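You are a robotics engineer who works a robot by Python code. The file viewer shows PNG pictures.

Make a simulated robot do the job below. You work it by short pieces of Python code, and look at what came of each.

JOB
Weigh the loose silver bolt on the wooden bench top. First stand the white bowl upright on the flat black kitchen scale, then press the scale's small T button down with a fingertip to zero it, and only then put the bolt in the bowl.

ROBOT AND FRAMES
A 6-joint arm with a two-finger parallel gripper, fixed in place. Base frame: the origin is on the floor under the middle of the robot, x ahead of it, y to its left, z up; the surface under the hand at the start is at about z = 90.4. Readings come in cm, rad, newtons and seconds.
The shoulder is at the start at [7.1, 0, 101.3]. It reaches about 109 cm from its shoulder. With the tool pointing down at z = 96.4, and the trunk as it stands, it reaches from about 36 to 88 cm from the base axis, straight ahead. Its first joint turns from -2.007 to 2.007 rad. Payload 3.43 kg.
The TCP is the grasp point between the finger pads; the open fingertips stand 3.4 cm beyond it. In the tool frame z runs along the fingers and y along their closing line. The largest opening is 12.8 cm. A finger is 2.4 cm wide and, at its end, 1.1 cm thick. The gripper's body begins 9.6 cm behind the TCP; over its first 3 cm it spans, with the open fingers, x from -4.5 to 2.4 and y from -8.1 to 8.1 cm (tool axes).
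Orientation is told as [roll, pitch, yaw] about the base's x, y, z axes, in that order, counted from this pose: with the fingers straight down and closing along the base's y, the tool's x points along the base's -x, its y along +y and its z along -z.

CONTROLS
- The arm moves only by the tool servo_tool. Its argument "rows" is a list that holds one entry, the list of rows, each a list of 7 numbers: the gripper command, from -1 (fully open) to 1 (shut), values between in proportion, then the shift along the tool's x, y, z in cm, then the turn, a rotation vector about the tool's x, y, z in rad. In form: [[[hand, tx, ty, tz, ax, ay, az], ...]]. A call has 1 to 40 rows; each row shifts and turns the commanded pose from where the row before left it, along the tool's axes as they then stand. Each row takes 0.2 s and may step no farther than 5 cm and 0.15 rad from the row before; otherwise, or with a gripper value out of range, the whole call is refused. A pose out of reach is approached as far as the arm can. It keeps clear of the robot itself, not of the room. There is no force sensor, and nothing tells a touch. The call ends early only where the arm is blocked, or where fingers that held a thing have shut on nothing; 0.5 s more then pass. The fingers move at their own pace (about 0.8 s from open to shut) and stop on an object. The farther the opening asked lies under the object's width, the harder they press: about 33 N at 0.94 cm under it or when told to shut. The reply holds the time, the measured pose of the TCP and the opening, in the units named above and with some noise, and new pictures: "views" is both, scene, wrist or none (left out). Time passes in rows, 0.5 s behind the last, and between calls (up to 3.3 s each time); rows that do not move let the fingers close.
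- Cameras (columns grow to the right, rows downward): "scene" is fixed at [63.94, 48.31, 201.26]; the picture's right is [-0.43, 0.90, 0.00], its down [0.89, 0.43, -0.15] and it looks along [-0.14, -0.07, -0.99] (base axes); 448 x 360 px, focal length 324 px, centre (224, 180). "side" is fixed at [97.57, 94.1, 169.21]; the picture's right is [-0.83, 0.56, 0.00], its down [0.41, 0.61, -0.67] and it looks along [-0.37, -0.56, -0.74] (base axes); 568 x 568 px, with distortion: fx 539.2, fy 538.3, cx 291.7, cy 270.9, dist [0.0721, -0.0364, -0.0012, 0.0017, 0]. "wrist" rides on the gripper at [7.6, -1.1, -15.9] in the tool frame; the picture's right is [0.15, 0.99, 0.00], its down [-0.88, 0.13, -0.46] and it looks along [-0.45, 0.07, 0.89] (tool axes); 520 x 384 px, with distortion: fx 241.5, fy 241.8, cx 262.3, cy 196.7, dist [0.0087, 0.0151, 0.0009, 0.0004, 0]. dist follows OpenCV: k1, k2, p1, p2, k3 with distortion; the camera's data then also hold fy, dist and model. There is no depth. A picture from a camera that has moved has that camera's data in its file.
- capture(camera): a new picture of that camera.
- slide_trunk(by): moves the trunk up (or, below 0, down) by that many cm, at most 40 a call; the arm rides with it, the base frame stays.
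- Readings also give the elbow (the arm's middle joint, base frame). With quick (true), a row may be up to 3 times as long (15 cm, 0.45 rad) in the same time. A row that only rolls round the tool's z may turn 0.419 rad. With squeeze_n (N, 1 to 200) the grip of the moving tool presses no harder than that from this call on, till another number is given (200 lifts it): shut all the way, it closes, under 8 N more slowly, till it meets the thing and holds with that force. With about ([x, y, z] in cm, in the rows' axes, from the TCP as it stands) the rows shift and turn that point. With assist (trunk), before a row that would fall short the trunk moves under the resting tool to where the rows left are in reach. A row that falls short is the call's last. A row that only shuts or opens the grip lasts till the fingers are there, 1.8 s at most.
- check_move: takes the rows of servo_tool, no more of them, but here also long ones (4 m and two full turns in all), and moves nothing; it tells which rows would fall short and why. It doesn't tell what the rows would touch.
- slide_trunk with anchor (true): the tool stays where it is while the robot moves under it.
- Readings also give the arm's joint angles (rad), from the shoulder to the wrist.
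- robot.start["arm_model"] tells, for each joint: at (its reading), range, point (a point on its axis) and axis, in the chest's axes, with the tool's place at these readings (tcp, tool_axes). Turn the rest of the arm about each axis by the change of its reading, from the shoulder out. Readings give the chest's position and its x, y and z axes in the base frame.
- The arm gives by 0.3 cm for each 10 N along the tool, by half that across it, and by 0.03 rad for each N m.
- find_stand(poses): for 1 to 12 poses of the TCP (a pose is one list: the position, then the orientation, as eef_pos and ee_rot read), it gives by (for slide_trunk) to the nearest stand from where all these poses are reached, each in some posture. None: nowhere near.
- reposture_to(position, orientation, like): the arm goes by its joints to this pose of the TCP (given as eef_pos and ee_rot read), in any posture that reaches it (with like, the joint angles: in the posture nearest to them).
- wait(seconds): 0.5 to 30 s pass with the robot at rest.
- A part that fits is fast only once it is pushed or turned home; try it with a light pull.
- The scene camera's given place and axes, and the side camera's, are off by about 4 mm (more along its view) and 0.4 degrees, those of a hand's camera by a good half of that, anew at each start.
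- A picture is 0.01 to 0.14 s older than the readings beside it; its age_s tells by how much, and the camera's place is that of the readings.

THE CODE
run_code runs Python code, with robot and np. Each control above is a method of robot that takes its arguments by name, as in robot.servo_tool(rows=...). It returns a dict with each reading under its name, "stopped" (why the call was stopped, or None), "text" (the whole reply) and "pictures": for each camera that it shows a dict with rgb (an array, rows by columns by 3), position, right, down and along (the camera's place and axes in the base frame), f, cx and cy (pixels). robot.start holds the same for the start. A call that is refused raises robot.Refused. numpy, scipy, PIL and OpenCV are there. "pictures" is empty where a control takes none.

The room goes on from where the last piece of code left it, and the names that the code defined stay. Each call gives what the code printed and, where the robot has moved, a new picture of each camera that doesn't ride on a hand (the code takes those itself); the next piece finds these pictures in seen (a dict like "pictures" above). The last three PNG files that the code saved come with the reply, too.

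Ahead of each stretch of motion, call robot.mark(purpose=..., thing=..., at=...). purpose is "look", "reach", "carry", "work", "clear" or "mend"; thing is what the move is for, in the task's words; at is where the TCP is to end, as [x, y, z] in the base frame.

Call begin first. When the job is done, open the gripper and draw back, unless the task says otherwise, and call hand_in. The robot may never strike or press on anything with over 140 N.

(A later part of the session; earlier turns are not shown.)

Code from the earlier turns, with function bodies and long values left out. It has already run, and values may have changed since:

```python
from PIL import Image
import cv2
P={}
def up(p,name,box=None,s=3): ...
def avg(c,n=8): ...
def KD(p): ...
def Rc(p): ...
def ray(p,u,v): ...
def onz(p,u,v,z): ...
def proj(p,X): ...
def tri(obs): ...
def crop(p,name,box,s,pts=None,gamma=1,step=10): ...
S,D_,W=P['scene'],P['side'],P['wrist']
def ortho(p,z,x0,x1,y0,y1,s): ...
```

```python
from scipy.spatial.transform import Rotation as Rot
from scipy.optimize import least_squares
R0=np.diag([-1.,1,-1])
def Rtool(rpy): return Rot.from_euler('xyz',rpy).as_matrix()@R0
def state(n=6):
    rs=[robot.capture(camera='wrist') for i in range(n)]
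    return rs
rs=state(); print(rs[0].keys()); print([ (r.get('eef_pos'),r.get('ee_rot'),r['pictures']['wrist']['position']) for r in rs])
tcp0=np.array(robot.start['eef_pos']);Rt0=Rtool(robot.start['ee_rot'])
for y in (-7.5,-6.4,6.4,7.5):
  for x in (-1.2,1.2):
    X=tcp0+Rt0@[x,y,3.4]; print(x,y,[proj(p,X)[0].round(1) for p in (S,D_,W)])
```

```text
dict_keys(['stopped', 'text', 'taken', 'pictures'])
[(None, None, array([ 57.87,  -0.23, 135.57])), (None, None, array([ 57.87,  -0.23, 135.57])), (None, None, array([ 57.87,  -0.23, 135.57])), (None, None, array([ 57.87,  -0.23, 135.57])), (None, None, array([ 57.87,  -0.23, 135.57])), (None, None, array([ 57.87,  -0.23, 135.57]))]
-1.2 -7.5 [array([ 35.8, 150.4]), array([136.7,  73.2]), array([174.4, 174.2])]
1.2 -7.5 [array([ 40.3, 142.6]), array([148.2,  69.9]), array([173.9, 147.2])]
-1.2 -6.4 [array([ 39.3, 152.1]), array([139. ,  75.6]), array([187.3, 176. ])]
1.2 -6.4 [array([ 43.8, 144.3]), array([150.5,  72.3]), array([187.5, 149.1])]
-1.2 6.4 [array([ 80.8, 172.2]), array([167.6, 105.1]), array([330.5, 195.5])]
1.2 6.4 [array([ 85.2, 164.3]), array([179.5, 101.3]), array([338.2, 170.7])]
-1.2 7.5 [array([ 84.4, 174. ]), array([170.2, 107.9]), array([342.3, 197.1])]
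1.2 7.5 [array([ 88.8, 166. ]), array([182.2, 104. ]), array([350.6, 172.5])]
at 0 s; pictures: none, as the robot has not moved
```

```python
def corr(p,e):
    q=dict(p);R=Rc(p);q['position']=np.array(p['position'],float)+R@e[:3]
    R2=R@Rot.from_rotvec(e[3:]).as_matrix();q['right'],q['down'],q['along']=R2.T;return q
V={'S':('scene',S),'D':('side',D_),'W0':('wrist',W)}
OBS={ # name: (kind, {view:(u,v)})
'k1':('t',{'S':(168.5,151.3),'D':(285,212.4),'W0':(400,24.1)}),
'k2':('t',{'S':(247.5,182.3),'D':(379,293.9)}),
'k3':('t',{'S':(232.8,138.4),'D':(388,235.8)}),
'k4':('t',{'S':(206,232.8),'D':(268.1,325.6),'W0':(476.6,167.3)}),
'k5':('t',{'S':(280.5,203),'D':(420.2,345.4)}),
'k6':('t',{'S':(251.5,288.6),'D':(288.3,449.2)}),
'k7':('t',{'S':(49.6,192.5),'D':(100.6,187.9),'W0':(194.8,179.4)}),
'k8':('t',{'S':(55.4,208.6),'D':(91,205.1),'W0':(216.1,199.3)}),
'k9':('t',{'S':(195.6,268.7),'D':(214.8,365.1)}),
'c1':('f',{'S':(109,155),'D':(205.5,183.5),'W0':(271.5,78.8)}),
'c2':('f',{'S':(56.7,170.8),'D':(130,172.3),'W0':(188.5,142)}),
'c3':('f',{'S':(69.8,222.8),'D':(93.3,225),'W0':(247.3,212.6)}),
'scr':('f',{'S':(60,234.1),'D':(69.4,227.7),'W0':(241.8,232.2)}),
'yel':('f',{'S':(56,237.8),'D':(60.6,229.5),'W0':(237.7,237.2)}),
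'disc':('f',{'S':(143.1,262.3),'D':(147.1,286)}),
'button':('f',{'S':(186.5,141.2),'D':(317.8,207.3)}),
'logo':('f',{'S':(219,183.4),'D':(331.8,270)}),
'head':('f',{'S':(170.8,188.8),'D':(256.8,249.3),'W0':(413.6,112.8)}),
'tip':('f',{'S':(166.4,204.6),'D':(236.6,263.2)}),
'f1':('f',{'S':(253.3,310),'D':(271.5,404.5)}),
'f2':('f',{'S':(191.8,332.7),'D':(137.5,381.5)}),
'f3':('f',{'S':(189.3,324),'D':(144.5,365)}),
'box1':('f',{'S':(158,200),'D':(229.2,233.3),'W0':(415,151.5)}),
'box2':('f',{'S':(98.8,220.8),'D':(132.5,219.5)}),
}
KN=[('D',tcp0+Rt0@[-1.2,-6.4,3.4],(136,75.5)),('D',tcp0+Rt0@[1.2,-6.4,3.4],(147.5,72.5)),
('D',tcp0+Rt0@[0,7.3,3.4],(173,105.8)),('S',tcp0+Rt0@[0,7.3,3.4],(86.1,167.7)),
('W0',tcp0+Rt0@[0,-6.4,3.4],(187,163.7))]
CI={'scene':0,'side':1,'wrist':2}
def BA(verbose=True):
    global E,PT,ZT
    names=list(OBS)
    X0=np.array([tri([(V[v][1],*uv) for v,uv in OBS[n][1].items()])[0] for n in names])
    def res(x,det=False):
        E=x[:18].reshape(3,6);zt=x[18];X=x[19:].reshape(-1,3)
        C={v:corr(p,E[CI[c]]) for v,(c,p) in V.items()}
        r=[]
        for i,k in enumerate([1,1,.6]): r+=list(E[i]/(k*np.array([.35,.35,.6,.006,.006,.006])))
        r.append((zt-90.4)/.15)
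        for n,Xi in zip(names,X):
            for v,uv in OBS[n][1].items():
                d=proj(C[v],Xi)[0]-uv; r+=list(d/.4)
                if det and np.abs(d).max()>.8: print('res',n,v,d.round(1))
            if OBS[n][0]=='t': r.append((Xi[2]-zt)/.02)
        for v,Xk,uv in KN:
            d=proj(C[v],Xk)[0]-uv; r+=list(d/.8)
            if det: print('kn',v,d.round(1))
        return np.array(r)
    s=least_squares(res,np.r_[np.zeros(18),90.4,X0.ravel()],loss='soft_l1',f_scale=2,x_scale='jac')
    res(s.x,verbose);E=s.x[:18].reshape(3,6);ZT=s.x[18];PT=dict(zip(names,s.x[19:].reshape(-1,3)))
    print(E.round(4),ZT,s.cost)
    for n in names: print(n,PT[n].round(2))
BA()
Sc,Dc=corr(S,E[0]),corr(D_,E[1])
def outline(p,c,r0,r1,n=72):
    a=np.asarray(p['rgb'],np.float32)[:,:,2]; out=[]
    for t in np.linspace(0,2*np.pi,n,endpoint=False):
        rr=np.arange(r0,r1,.1);u=c[0]+rr*np.cos(t);v=c[1]+rr*np.sin(t)
        val=cv2.remap(a,u[None].astype(np.float32),v[None].astype(np.float32),cv2.INTER_LINEAR)[0]
        g=val[10:]-val[:-10];i=np.argmin(g)+5;out.append((u[i],v[i]))
    return np.array(out)
oS=outline(S,(282.5,284),20,26);oD=outline(D_,(354,452),45,56)
def fitrim(views,x0):
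    def rf(x): return np.concatenate([[np.linalg.norm(onz(p,u,v,x[2])[:2]-x[:2])-x[3] for u,v in o] for p,o in views])
    s=least_squares(rf,x0,loss='soft_l1',f_scale=.1);return s.x,np.std(s.fun)
print(fitrim([(Sc,oS),(Dc,oD)],[70,70,97,7]))
```

```text
kn D [0.1 0.7]
kn D [0.1 0.4]
kn D [-0.1  0.2]
kn S [-0.6 -0.4]
kn W0 [-0.1 -0.1]
[[-0.1104  0.189   0.622  -0.0056 -0.0007  0.0019]
 [ 0.0604  0.0295 -0.106   0.001   0.0043  0.0014]
 [-0.0271 -0.1157  0.1571 -0.0011  0.0008 -0.0021]] 90.3076818042386 8.240172830170973
k1 [48.52 19.39 90.31]
k2 [46.64 48.83 90.31]
k3 [34.72 37.65 90.31]
k4 [68.15 43.37 90.31]
k5 [48.34 61.89 90.31]
k6 [78.05 64.7  90.31]
k7 [ 78.89 -10.94  90.31]
k8 [82.81 -6.39 90.31]
k9 [80.18 45.37 90.31]
c1 [58.56  1.36 90.79]
c2 [ 71.24 -12.17  90.73]
c3 [84.81  0.52 90.66]
scr [89.31 -0.1  91.73]
yel [90.96 -0.84 91.49]
disc [84.08 30.31 99.04]
button [43.   23.86 92.31]
logo [51.47 40.22 92.21]
head [60.15 26.45 91.32]
tip [65.37 27.25 90.93]
f1 [ 80.79  65.03 107.37]
f2 [ 93.4   52.36 107.21]
f3 [ 91.65  50.71 107.45]
box1 [65.33 25.4  97.66]
box2 [79.06 11.52 97.65]
(array([71.90084407, 71.97857465, 96.36996327,  7.02032392]), np.float64(0.08997141932971411))
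at 0 s; pictures: none, as the robot has not moved
```

```python
from scipy.spatial.transform import Slerp
from scipy.interpolate import PchipInterpolator,CubicSpline
def rpy(R): return Rot.from_matrix(R@R0).as_euler('xyz')
def gcmd(w): return float(np.clip(1-2*w/12.8,-1,1))
def Rbowl(az,tilt):
    # tool y points to azimuth az (deg), fingers lean outward along az by tilt
    return Rot.from_euler('z',az-90,degrees=True).as_matrix()@Rot.from_euler('x',tilt,degrees=True).as_matrix()@R0
cur={'p':tcp0.copy(),'R':Rt0.copy(),'g':-1.}
def torows(poses,start=None):
    p,R=(cur['p'],cur['R']) if start is None else start;rows=[]
    for q,Q,g in poses:
        rows.append([float(g)]+[float(a) for a in R.T@(q-p)]+[float(a) for a in Rot.from_matrix(R.T@Q).as_rotvec()]);p,R=q,Q
    return rows
BC=np.array([71.9,71.98]);az=48;er=np.array([np.cos(np.radians(az)),np.sin(np.radians(az)),0])
for tilt in (14,18,22,26):
    R=Rbowl(az,tilt);rim=np.r_[BC,96.4]-6.8*er;G=rim-R[:,2]*0.8
    print(tilt,G.round(2),R[:,2].round(2),rpy(R).round(3))
    print(robot.check_move(rows=[torows([(G-10*R[:,2],R,0),(G,R,0),(G+[-1,-1,6],R,0)])])['text'])
    print(robot.find_stand(poses=[list(G)+list(rpy(R))])['text'])
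# scale outline
for n,(u,v) in dict(a=(289,266),b=(305,204),c=(312,201),d=(376,208.5),e=(382.5,216),f=(375,277),g=(366,282.5),h=(296,273)).items(): print(n,onz(Dc,u,v,92.2).round(2))
print('jar',tri([(Sc,975/3-.5,708/3-.5),(Dc,1060/2.2-.5,872/2.2-.5)]))
```

```text
14 [67.22 66.78 97.18] [ 0.16  0.18 -0.97] [ 0.244 -0.    -0.733]
would fall short: row 1, 2, 3 (row 1: the arm is stretched; short by 4.0 cm and 0.052 rad; no clear posture reaches the last pose from here; it does with the tool turned by [0.524, 0.017, 0.087] rad about the base axes; with assist the robot looks for a place from which the rows are in reach)
by: None
18 [67.18 66.74 97.16] [ 0.21  0.23 -0.95] [ 0.314  0.    -0.733]
would fall short: row 3 (row 3: the arm is stretched; short by 2.0 cm and 0.0 rad; the last pose is in reach with the trunk moved by 5.0 cm; with assist the robot looks for a place from which the rows are in reach)
by: None
22 [67.15 66.7  97.14] [ 0.25  0.28 -0.93] [ 0.384  0.    -0.733]
every row is in reach
by: None
26 [67.12 66.67 97.12] [ 0.29  0.33 -0.9 ] [ 0.454  0.    -0.733]
every row is in reach
by: None
a [57.77 34.7  92.2 ]
b [44.6  21.32 92.2 ]
c [42.75 21.35 92.2 ]
d [32.78 31.1  92.2 ]
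e [33.2  33.74 92.2 ]
f [45.74 46.27 92.2 ]
g [48.06 46.4  92.2 ]
h [57.68 36.98 92.2 ]
jar (array([53.04, 76.96, 99.81]), [0.06, 0.06])
at 0 s; pictures: scene, side
```

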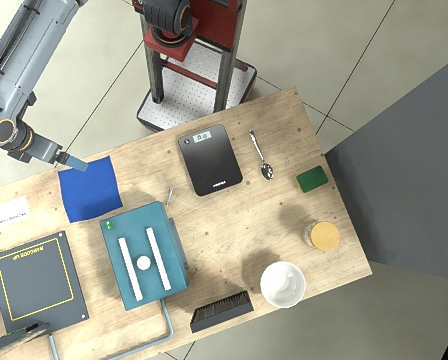

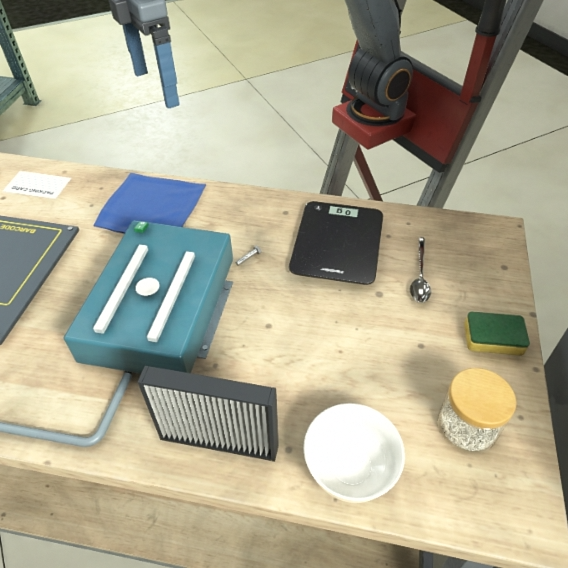

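```python
camT=Rt0.T@(W['position']-tcp0);camR=Rt0.T@Rc(W)
def wcam(p,R):
    q=dict(W);q['position']=np.array(p)+R@camT;q['right'],q['down'],q['along']=(R@camR).T;return q
def circ(c,r,n=48):
    t=np.linspace(0,2*np.pi,n,endpoint=False);return np.array(c)+r*np.c_[np.cos(t),np.sin(t),0*t]
for p,R in [((62,50,109),Rbowl(52,20)),((62,54,106),Rbowl(48,22)),((62,57,105),Rbowl(48,22))]:
    q=wcam(p,R);uv=proj(q,circ([*BC,96.4],7));print(q['position'].round(1),uv.min(0).round(),uv.max(0).round(),proj(q,[*BC,90.3]).round(),proj(q,PT['button']).round())
def path(wps,speed=22,wspeed=.55,nmin=3,ease=True):
    # wps: list of (pos,R,g); smooth curve from the current commanded pose
    W_=[(cur['p'],cur['R'],cur['g'])]+[(np.array(p,float),R,g) for p,R,g in wps]
    ps=np.array([w[0] for w in W_]);Rs=Rot.from_matrix([w[1] for w in W_]);gs=[w[2] for w in W_]
    sp=np.broadcast_to(speed,(len(wps),))
    dt=[max(np.linalg.norm(ps[i+1]-ps[i])/sp[i],(Rs[i].inv()*Rs[i+1]).magnitude()/wspeed,.05) for i in range(len(wps))]
    T=np.r_[0,np.cumsum(dt)];f=PchipInterpolator(T,ps);sl=Slerp(T,Rs)
    n=max(nmin,int(np.ceil(T[-1]/.2))+2)
    w=np.ones(n)
    if ease:
        k=np.minimum(np.arange(n),np.arange(n)[::-1]);w=np.minimum(1,(k+.8)/2.4)
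    ts=np.minimum(np.cumsum(w)/w.sum()*T[-1],T[-1])
    return [(f(t),sl(t).as_matrix(),float(np.interp(t,T,gs))) for t in ts]
def run(poses,**kw):
    global last
    rows=torows(poses);last=robot.servo_tool(rows=[rows],**kw)
    cur['p'],cur['R'],cur['g']=np.array(poses[-1][0]),poses[-1][1],poses[-1][2]
    print(len(rows),'rows',last['text']);print('stopped',last['stopped'],'cmd',cur['p'].round(2),rpy(cur['R']).round(3))
    return last
def chk(poses): print(len(poses),robot.check_move(rows=[torows(poses)])['text'])
pp=path([((62,54,106.5),Rbowl(48,22),gcmd(4.5))]);chk(pp)
```

```text
[ 52.   49.5 123.7] [350.  50.] [436. 157.] [[364. 103.]] [[-248.  107.]]
[ 51.6  53.9 120.5] [336.  55.] [427. 169.] [[351. 110.]] [[-450.  200.]]
[ 51.6  56.9 119.5] [322.  73.] [415. 186.] [[339. 124.]] [[-615.  251.]]
15 every row is in reach
at 0 s; pictures: scene, side
```

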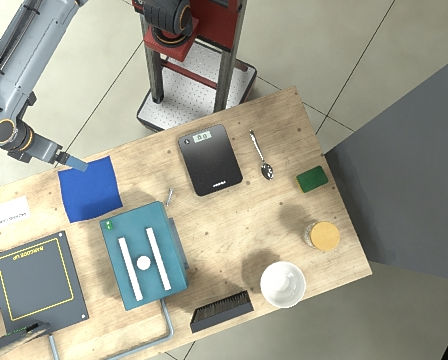

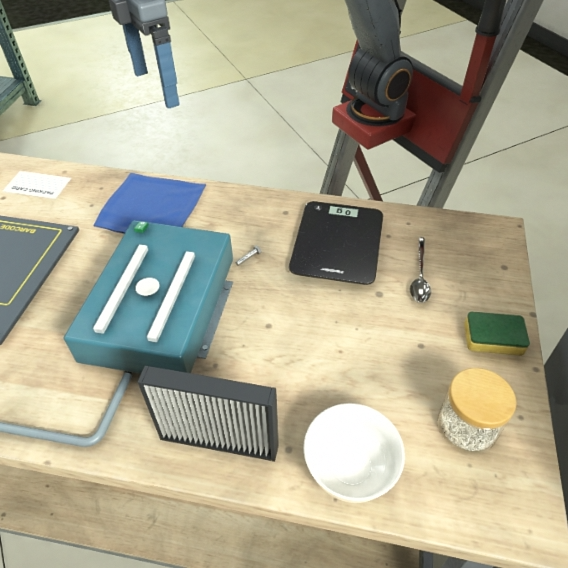

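```python
robot.mark(purpose='reach',thing='white bowl',at=[67.15,66.7,97.14])
pp=path([((63,55.5,107),Rbowl(48,22),gcmd(4.5))],speed=20)
run(pp)
W1=avg('wrist');S1=avg('scene');D1=avg('side');r1=last
up(W1,'a.png',None,2.4);crop(W1,'b.png',(300,40,450,200),7,gamma=1.6)
```

```text
17 rows time_s: 4.9
eef_pos: [63.09, 55.46, 106.97]
ee_rot: [0.382, -0.002, -0.729]
grip_width: 4.39
joint angles: [-0.773, 0.609, 0.0, 1.141, 0.026, 1.011, 1.492]
elbow: [26.37, 19.32, 133.31]
joints allow a turn about the tool's z of: [1.396, -4.363]
trunk travel left (down, up): [-52.8, 26.2]
chest position: [7.12, 0.0, 101.78]
chest axes: [[1.0, 0.0, 0.0], [0.0, 1.0, -0.0002], [0.0, 0.0002, 1.0]]
stopped None cmd [ 63.   55.5 107. ] [ 0.384  0.    -0.733]
at 5 s; pictures: scene, side, a.png, b.png
```

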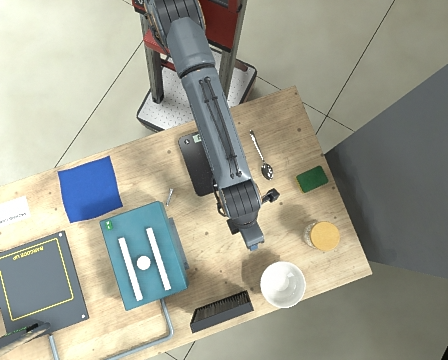

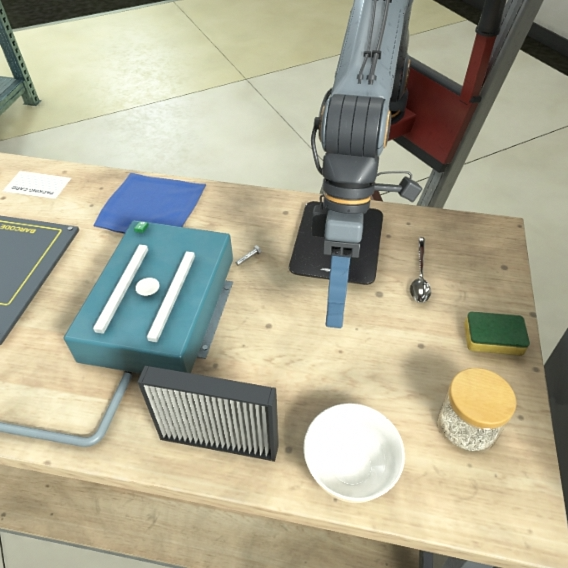

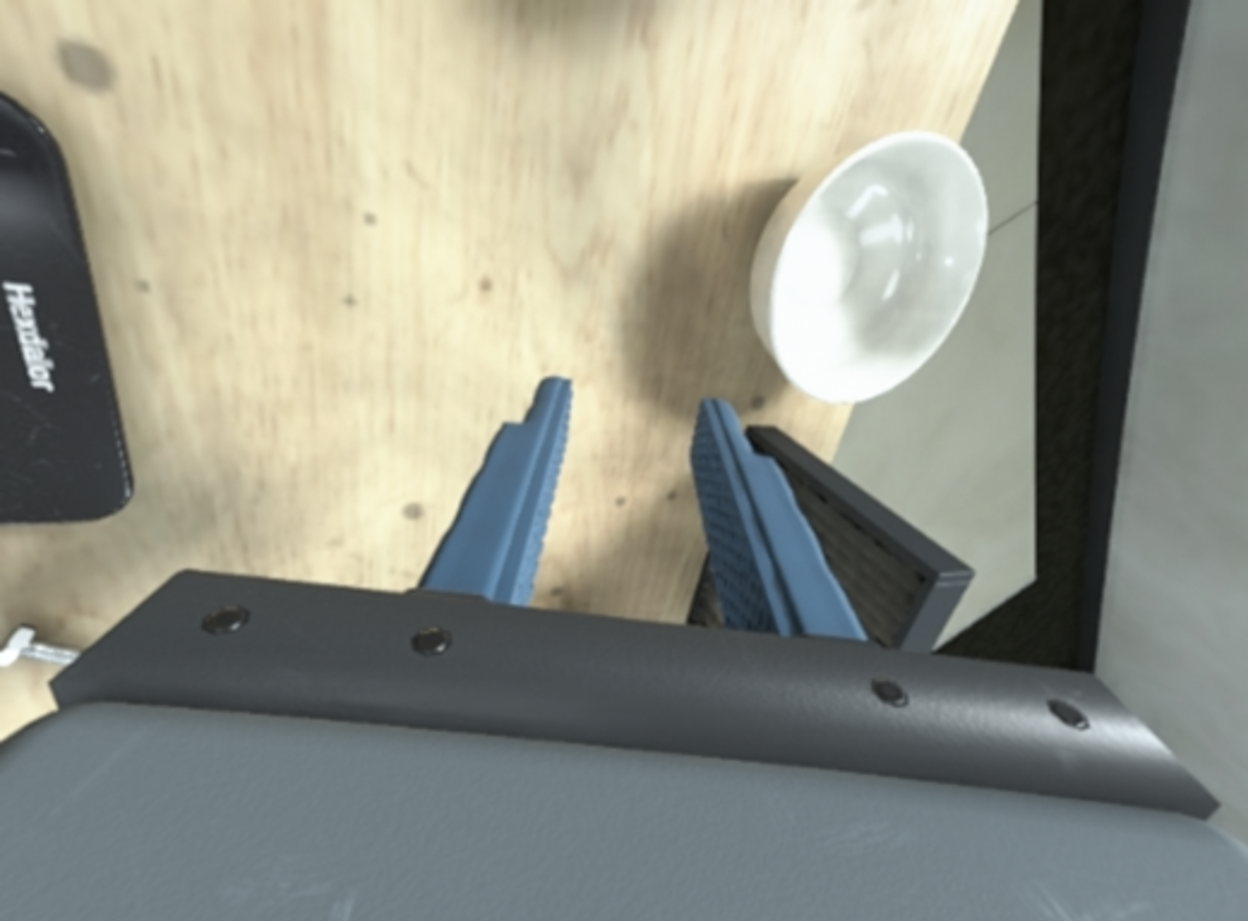

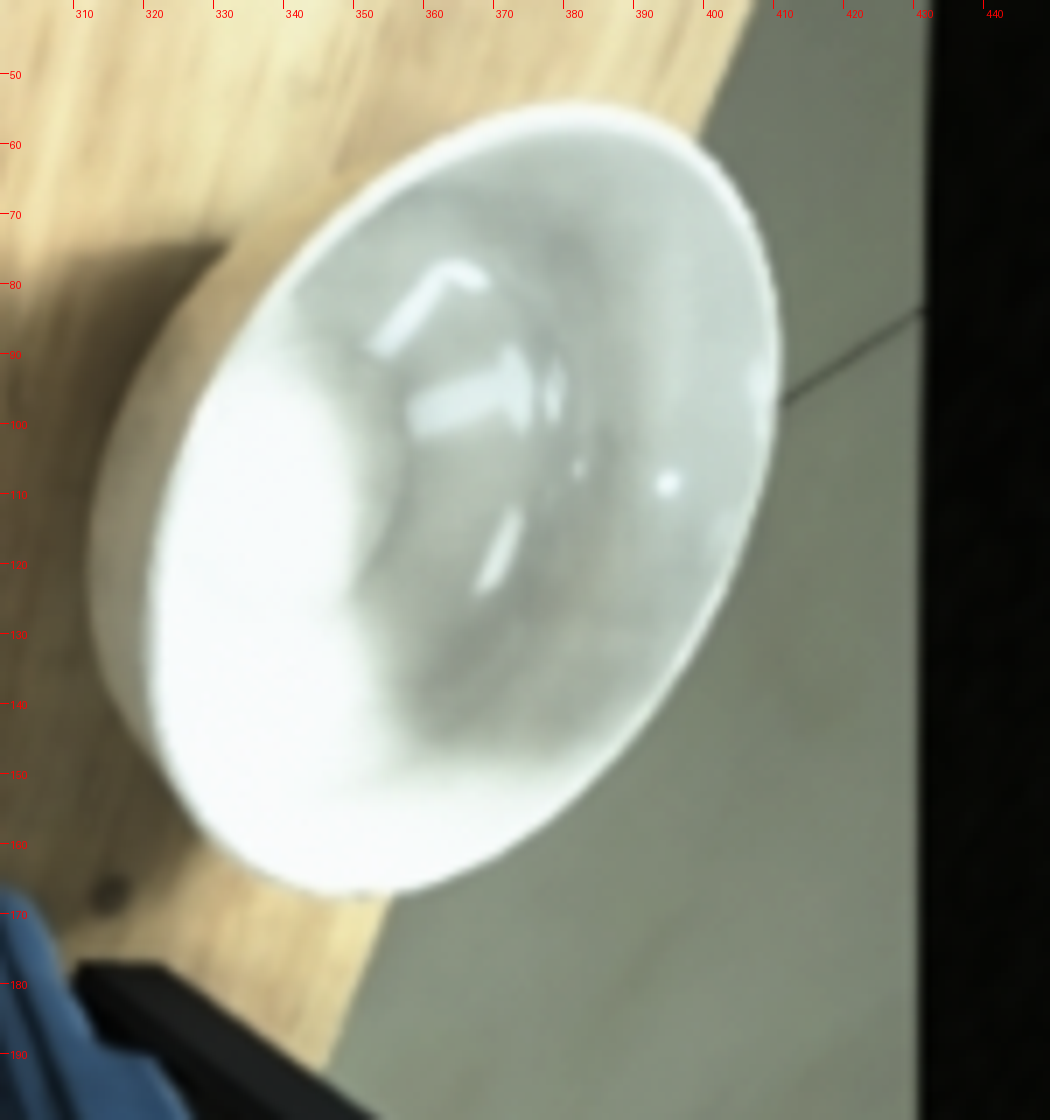

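```python
def blob(p,u,v,r):
    a=np.asarray(p['rgb'],float).mean(2)
    for it in range(3):
        U,Vv=np.meshgrid(np.arange(int(u-r-2),int(u+r+4)),np.arange(int(v-r-2),int(v+r+4)))
        ok=(U>=0)&(Vv>=0)&(U<a.shape[1])&(Vv<a.shape[0]);U,Vv=U[ok],Vv[ok]
        d=np.hypot(U-u,Vv-v);val=a[Vv,U];bg=np.median(val[(d>r)&(d<r+2)]);w=np.clip(bg-val,0,None)*(d<=r);w=np.clip(w-.35*w.max(),0,None)
        u,v=(w*U).sum()/w.sum(),(w*Vv).sum()/w.sum()
    return (round(u,2),round(v,2))
V['W1']=('wrist',W1)
for n,(u,v,r) in dict(k2=(35.5,26.5,16),k4=(171.7,212.5,6),k6=(315.3,167.3,4)).items():
    OBS[n][1]['W1']=blob(W1,u,v,r)
OBS['k10']=('t',{'W1':blob(W1,202,118.3,4),'S':blob(S,246.9,227.5,2),'D':blob(D_,340.3,351,3)})
OBS['k11']=('t',{'W1':blob(W1,153.7,90.5,4),'S':blob(S,247.5,210.1,2),'D':blob(D_,356,328.3,3)})
OBS['k12']=('t',{'W1':blob(W1,59,118.8,4),'S':blob(S,227.5,190.7,2),'D':blob(D_,339.3,289.8,2.5)})
OBS['logo'][1]['W1']=(12.5,141.5)
OBS['f1'][1]['W1']=(405,238.7)
BA()
Sc,Dc,W1c=corr(S,E[0]),corr(D_,E[1]),corr(W1,E[2])
# rim in the wrist picture
a=np.asarray(W1['rgb'],np.float32)[:,:,2];c=proj(W1c,[*BC,96.4])[0];oW=[]
for uv in proj(W1c,circ([*BC,96.4],7,60)):
    d=(uv-c)/np.linalg.norm(uv-c);rr=np.arange(-6,6,.1);u=uv[0]+rr*d[0];v=uv[1]+rr*d[1]
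    val=cv2.remap(a,u[None].astype(np.float32),v[None].astype(np.float32),cv2.INTER_LINEAR)[0];g=val[10:]-val[:-10];i=np.argmin(g)+5;oW.append((u[i],v[i]))
x,sd=fitrim([(Sc,oS),(Dc,oD),(W1c,oW)],[70,70,97,7]);print(x,sd)
BC=x[:2];ZR=x[2];RR=x[3]
sil=[(332.5,74),(326,80.5),(321,88),(316.5,97),(313.3,107),(311.8,118),(312.3,128),(314.5,136),(318,143),(322,149)]
for z in np.arange(96.5,90,-.5):
    rr=[np.linalg.norm(onz(W1c,u,v,z)[:2]-BC) for u,v in sil];print(z,np.round(min(rr),2),np.argmin(rr))
inn=[(354,91),(357,98),(357.5,107),(355,116),(350.5,123.5)];innS=[(288.5,281),(287,286),(283,289.5),(279,290.3)];innD=[(371,468),(367,478),(360,482),(352,484),(344,482)]
print('floor',fitrim([(Sc,innS),(Dc,innD),(W1c,inn)],[*BC,91,3]))
```

```text
res k12 D [-0.1  0.8]
kn D [0.3 0.7]
kn D [0.2 0.4]
kn D [0.1 0.1]
kn S [-0.6 -0.6]
kn W0 [ 0.1 -0.1]
[[ 4.000e-03  1.467e-01  3.746e-01 -7.900e-03 -9.000e-04  4.100e-03]
 [ 6.000e-03  6.810e-02 -5.177e-01 -5.000e-04  4.400e-03  4.100e-03]
 [ 2.980e-02 -1.578e-01  5.400e-03 -4.900e-03 -6.000e-04  5.000e-04]] 90.2883407861198 16.971893942918182
k1 [48.62 19.53 90.29]
k2 [46.81 49.05 90.29]
k3 [34.87 37.9  90.29]
k4 [68.39 43.58 90.29]
k5 [48.55 62.15 90.29]
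k6 [78.27 64.9  90.28]
k7 [ 79.01 -10.97  90.29]
k8 [82.96 -6.42 90.29]
k9 [80.42 45.49 90.29]
c1 [58.63  1.42 90.74]
c2 [ 71.33 -12.2   90.67]
c3 [84.97  0.51 90.67]
scr [89.49 -0.12 91.75]
yel [91.15 -0.87 91.51]
disc [84.28 30.38 99.06]
button [43.09 24.01 92.23]
logo [51.71 40.42 92.3 ]
head [60.3  26.6  91.31]
tip [65.53 27.35 90.89]
f1 [ 81.02  65.13 107.28]
f2 [ 93.65  52.46 107.26]
f3 [ 91.89  50.82 107.5 ]
box1 [65.47 25.53 97.67]
box2 [79.22 11.55 97.65]
k10 [60.96 55.31 90.29]
k11 [55.53 53.07 90.29]
k12 [52.39 43.99 90.29]
[72.14905091 72.19710388 96.3102015   7.03597042] 0.0804067716967609
96.5 7.28 9
96.0 7.06 9
95.5 6.87 9
95.0 6.69 9
94.5 6.54 9
94.0 6.41 9
93.5 6.26 8
93.0 6.1 8
92.5 5.9 5
92.0 5.58 5
91.5 5.25 4
91.0 4.91 4
90.5 4.58 4
floor (array([72.04357906, 71.9119429 , 91.12678443,  3.12417984]), np.float64(0.044441023108331895))
at 5 s; pictures: none, as the robot has not moved
```

```python
RG=Rbowl(48,21);G=np.r_[BC,95]-6.45*er-1.9*RG[:,2];print(G)
pp=path([(G-6.5*RG[:,2],RG,gcmd(4.5)),(G-3*RG[:,2],RG,gcmd(4)),(G,RG,gcmd(3.2))],speed=[14,9,7])
t=robot.check_move(rows=[torows(pp)])['text'];print(t)
if t.startswith('every'):
    robot.mark(purpose='reach',thing='white bowl',at=[float(a) for a in G])
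    run(pp)
    W2=avg('wrist');D2=avg('side');up(W2,'a.png',None,2.4);crop(D2,'b.png',(280,340,430,520),6,gamma=1.6)
```

```text
[67.37754806 66.89781311 96.77380281]
every row is in reach
10 rows time_s: 7.4
eef_pos: [67.39, 66.83, 96.54]
ee_rot: [0.361, -0.004, -0.733]
grip_width: 3.35
joint angles: [-0.838, 1.075, 0.0, 0.545, -0.002, 1.161, 1.569]
elbow: [33.12, 28.91, 117.75]
joints allow a turn about the tool's z of: [1.396, -4.538]
trunk travel left (down, up): [-52.8, 26.2]
chest position: [7.12, 0.0, 101.78]
chest axes: [[1.0, 0.0, -0.0001], [0.0, 1.0, -0.0002], [0.0001, 0.0002, 1.0]]
stopped None cmd [67.38 66.9  96.77] [ 0.367  0.    -0.733]
at 7 s; pictures: scene, side, a.png, b.png
```

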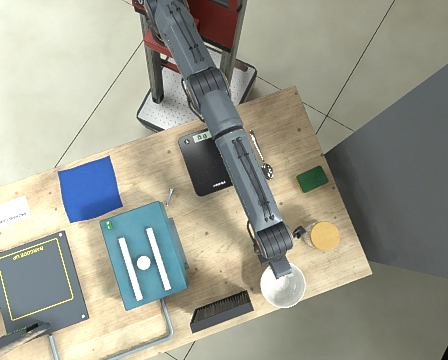

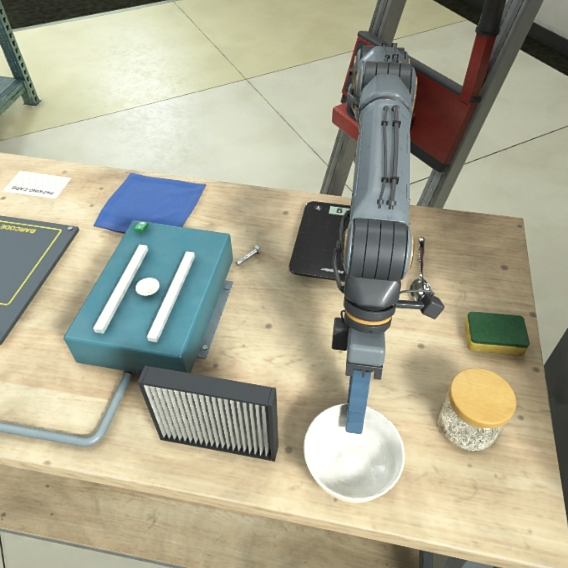

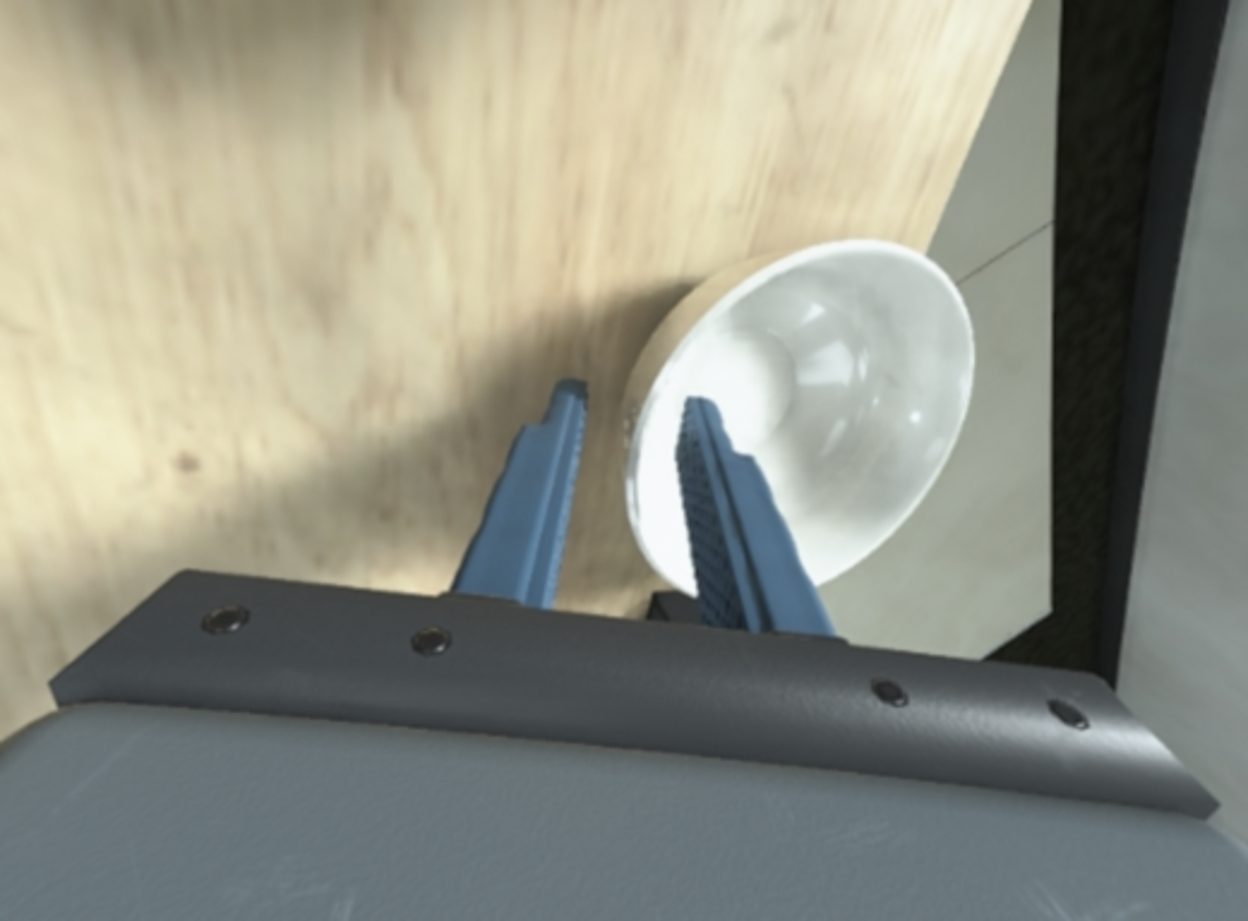

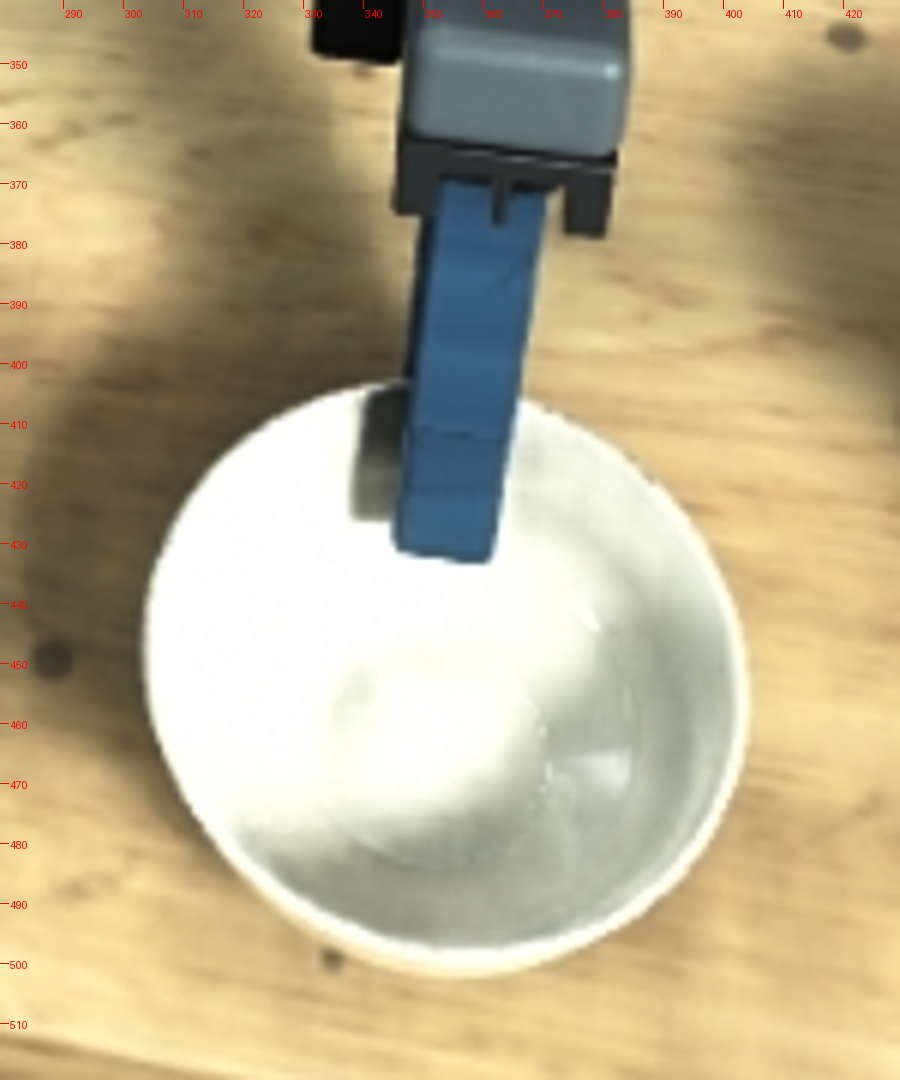

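```python
r2=last
run([(cur['p'],cur['R'],1.)],squeeze_n=30)
W3=avg('wrist');D3=avg('side');r3=last;up(W3,'a.png',None,2.4);crop(D3,'b.png',(280,340,430,520),6,gamma=1.6)
```

```text
1 rows time_s: 8.8
eef_pos: [67.36, 66.81, 96.51]
ee_rot: [0.357, -0.004, -0.731]
grip_width: 0.35
joint angles: [-0.84, 1.082, 0.0, 0.529, -0.003, 1.173, 1.569]
elbow: [33.2, 28.92, 117.27]
joints allow a turn about the tool's z of: [1.396, -4.538]
trunk travel left (down, up): [-52.8, 26.2]
chest position: [7.13, 0.0, 101.78]
chest axes: [[1.0, 0.0, -0.0001], [0.0, 1.0, -0.0002], [0.0001, 0.0002, 1.0]]
stopped None cmd [67.38 66.9  96.77] [ 0.367  0.    -0.733]
at 9 s; pictures: scene, side, a.png, b.png
```

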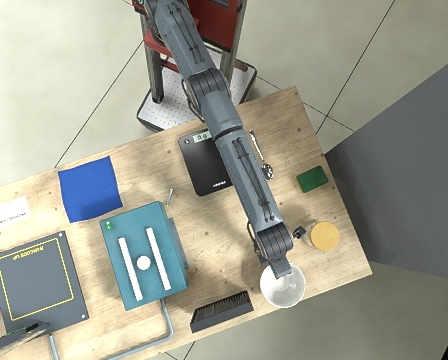

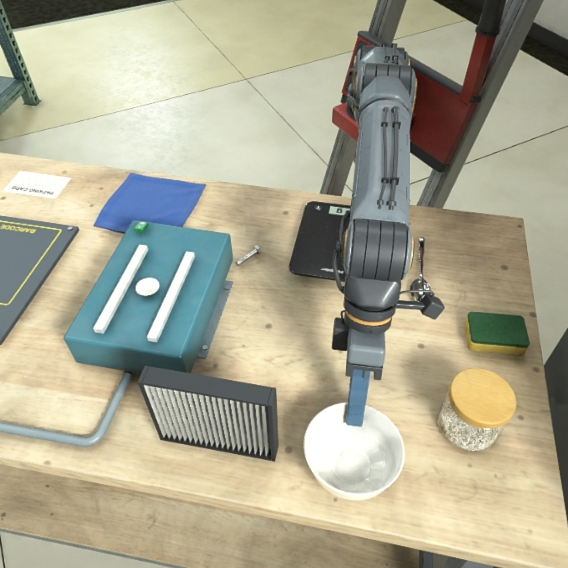

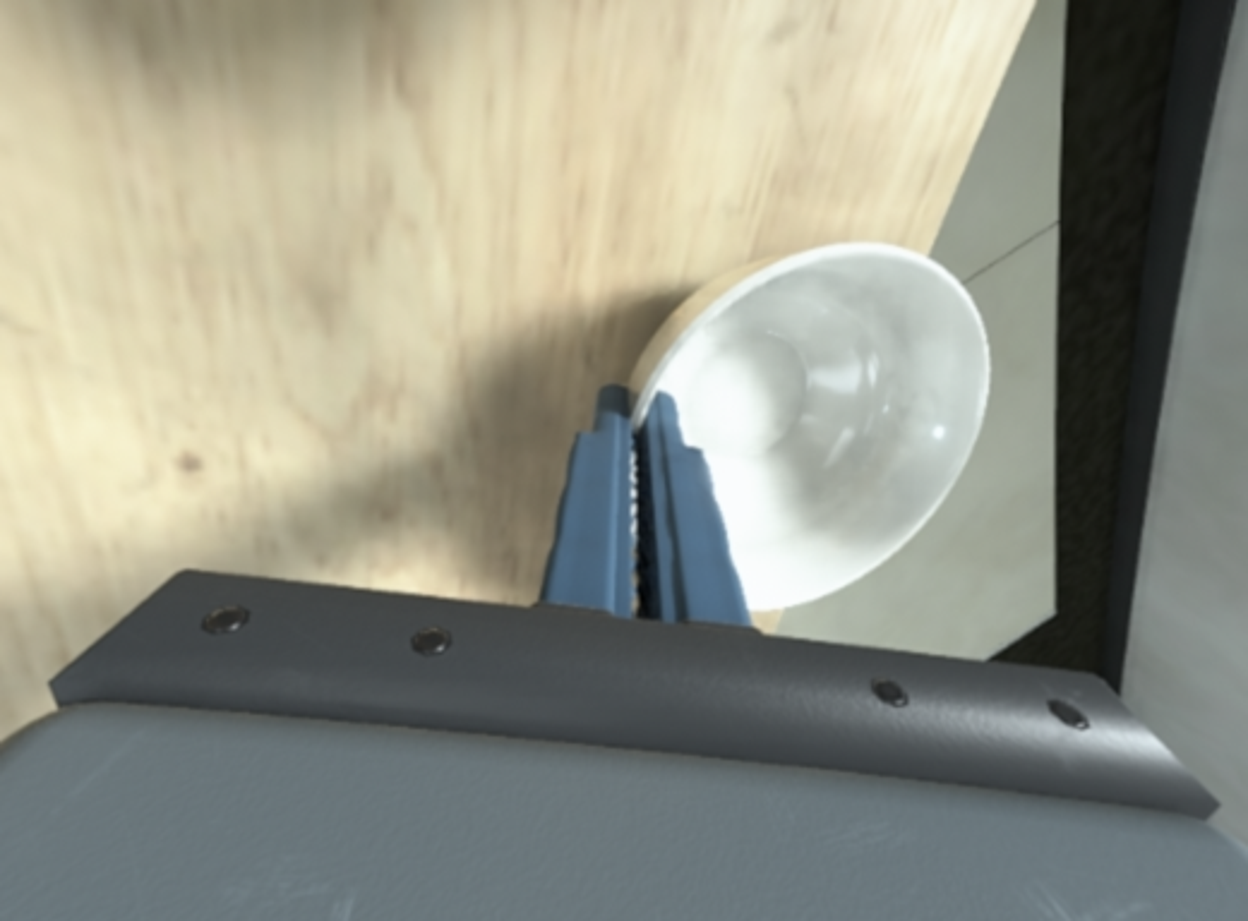

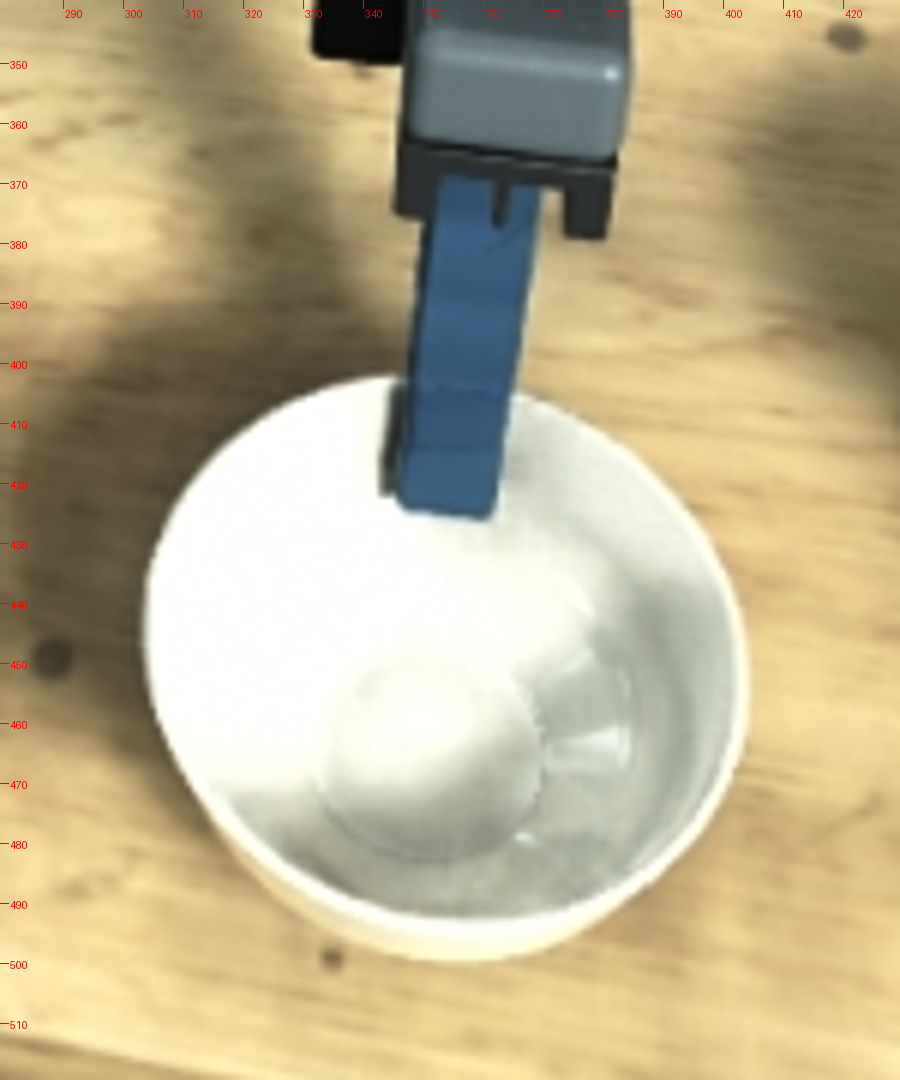

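```python
def rimpts(x,n=72,r=None):
    return x[:3]+circ([0,0,0],r or RR,n)@Rot.from_rotvec([x[3],x[4],0]).as_matrix().T
def edges(p,x,w=8,mask=None,thr=18):
    a=np.asarray(p['rgb'],np.float32)[:,:,2];c=proj(p,x[:3])[0];o=[]
    for uv in proj(p,rimpts(x)):
        if mask and mask(*uv): continue
        d=(uv-c)/np.linalg.norm(uv-c);rr=np.arange(-w,w,.1);u=uv[0]+rr*d[0];v=uv[1]+rr*d[1]
        val=cv2.remap(a,u[None].astype(np.float32),v[None].astype(np.float32),cv2.INTER_LINEAR)[0];g=val[14:]-val[:-14];i=np.argmin(g)+7
        if -g.min()>thr:o.append((u[i],v[i]))
    return o
def fitpose(views,x0):
    rays=[ray(p,u,v) for p,o in views for u,v in o];O=np.array([r[0] for r in rays]);Dd=np.array([r[1] for r in rays])
    def rf(x):
        n=Rot.from_rotvec([x[3],x[4],0]).as_matrix()[:,2];t=((x[:3]-O)@n)/(Dd@n);return np.linalg.norm(O+Dd*t[:,None]-x[:3],axis=1)-RR
    s=least_squares(rf,x0,loss='cauchy',f_scale=.06);return s.x,np.median(np.abs(s.fun))
def show(x):
    n=Rot.from_rotvec([x[3],x[4],0]).as_matrix()[:,2];print(x[:3].round(2),'normal radial/tang deg',np.degrees(n@er).round(1),np.degrees(n@np.cross([0,0,1],er)).round(1))
mk=lambda u,v:(u<345 and v>225) or (u<275 and v>160)
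W2c,W3c=corr(W2,E[2]),corr(W3,E[2])
x0=np.r_[BC,ZR,0,0]
x2,e=fitpose([(W2c,edges(W2c,x0,6,mk))],x0);show(x2);print(e)
x3,e=fitpose([(W3c,edges(W3c,x2,10,mk))],x2);x3,e=fitpose([(W3c,edges(W3c,x3,4,mk))],x3);show(x3);print(e)
crop(D3,'b.png',(280,380,430,520),6,pts=proj(Dc,rimpts(x3)),gamma=1.6)
crop(W3,'a.png',(240,80,430,270),5,pts=proj(W3c,rimpts(x3)),gamma=1.6)
SC=np.mean([onz(Dc,u,v,92.2) for u,v in [(289,266),(305,204),(312,201),(376,208.5),(382.5,216),(375,277),(366,282.5),(296,273)]],0);print('scale centre',SC)
for a,b in [((192.2,135.5),(329.6,205.3)),((209,130),(358.1,208.7)),((211.3,136.5),(357,216.8)),((194.5,142.7),(328,213.3))]:
    print('disp',tri([(Sc,*a),(Dc,*b)]))
```

```text
[72.09 72.26 96.35] normal radial/tang deg 0.1 0.1
0.010408764962323236
[71.91 71.98 96.86] normal radial/tang deg -3.9 -0.1
0.012180236595646043
scale centre [45.49260741 34.21591844 92.2       ]
disp (array([40.45, 24.84, 92.1 ]), [0.05, 0.05])
disp (array([36.19, 29.3 , 92.25]), [0.01, 0.01])
disp (array([37.87, 31.  , 92.03]), [0.02, 0.02])
disp (array([42.37, 26.72, 92.13]), [0.01, 0.01])
at 9 s; pictures: b.png, a.png
```

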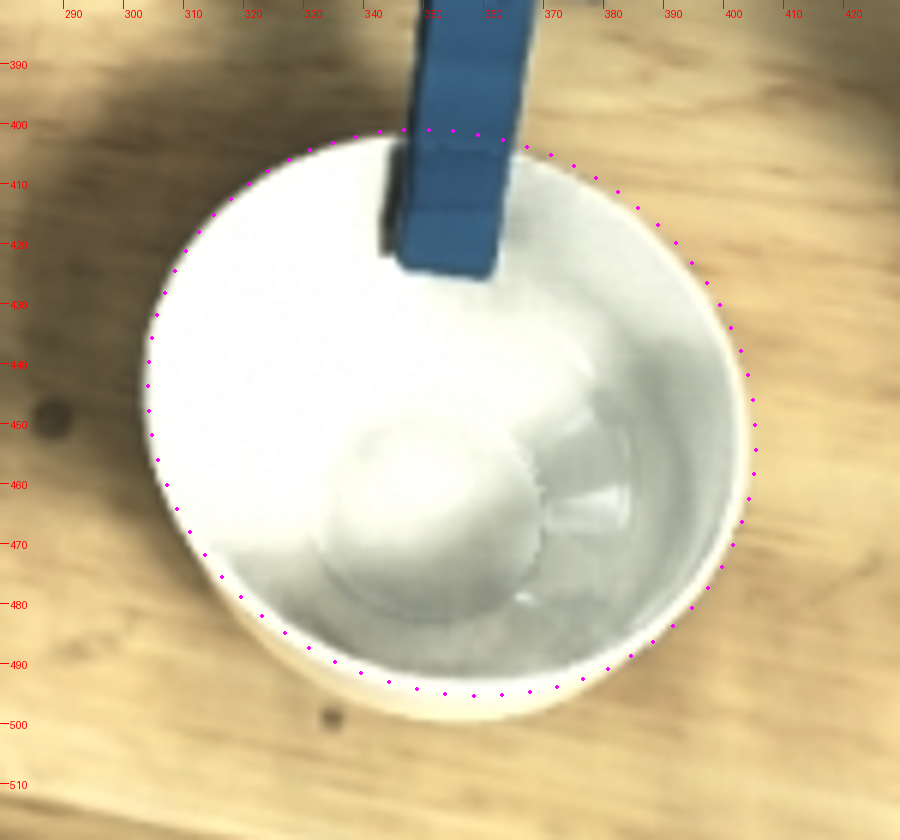

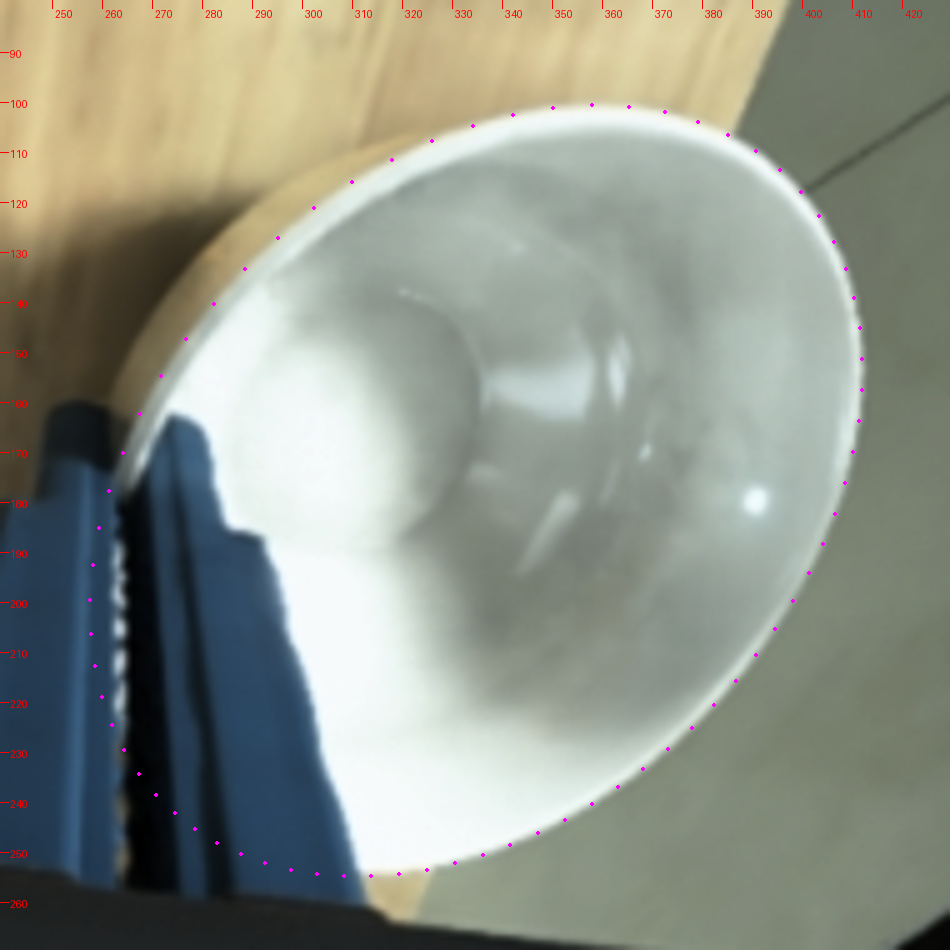

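```python
def inhand(x,r):
    R=Rtool(r['ee_rot']);n=Rot.from_rotvec([x[3],x[4],0]).as_matrix()[:,2]
    return R.T@(x[:3]-np.array(r['eef_pos'])),R.T@n
bt,bn=inhand(x3,r3);print(bt,bn)
HB=6.05;RP=Rbowl(44,16.8);BT=np.array([46.7,35.5,92.15+HB]);PL=BT-RP@bt;print(PL,RP@bn)
pp=path([(G-3*er+[0,0,4],Rbowl(48,20.5),1),(G-12*er+[0,0,8.5],Rbowl(47.5,17.5),1),(PL+[3.5,5,6.5],RP,1),(PL+[0,0,2],RP,1)],speed=[10,17,19,10])
t=robot.check_move(rows=[torows(pp+[(PL,RP,1)])])['text'];print(t)
if t.startswith('every'):
    robot.mark(purpose='carry',thing='white bowl',at=[float(a) for a in PL])
    run(pp)
    W4=avg('wrist');D4=avg('side');S4=avg('scene');r4=last;up(W4,'a.png',None,2.4);crop(D4,'b.png',(260,150,410,300),7,gamma=1.3)
```

```text
[0.06061654 6.57991303 2.07518457] [-0.00477279  0.28436085 -0.95870544]
[41.7794736  30.66403599 98.28481056] [-1.89291899e-04 -6.81775095e-03  9.99976741e-01]
every row is in reach
19 rows time_s: 13.0
eef_pos: [41.77, 30.62, 100.24]
ee_rot: [0.288, 0.002, -0.799]
grip_width: 0.35
joint angles: [-0.714, -0.056, 0.0, 2.206, 0.028, 0.703, 1.496]
elbow: [8.54, 1.07, 143.38]
joints allow a turn about the tool's z of: [1.396, -4.538]
trunk travel left (down, up): [-52.8, 26.2]
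chest position: [7.12, -0.01, 101.78]
chest axes: [[1.0, 0.0, -0.0001], [0.0, 1.0, -0.0001], [0.0001, 0.0001, 1.0]]
stopped None cmd [ 41.78  30.66 100.28] [ 0.293  0.    -0.803]
at 13 s; pictures: scene, side, a.png, b.png
```

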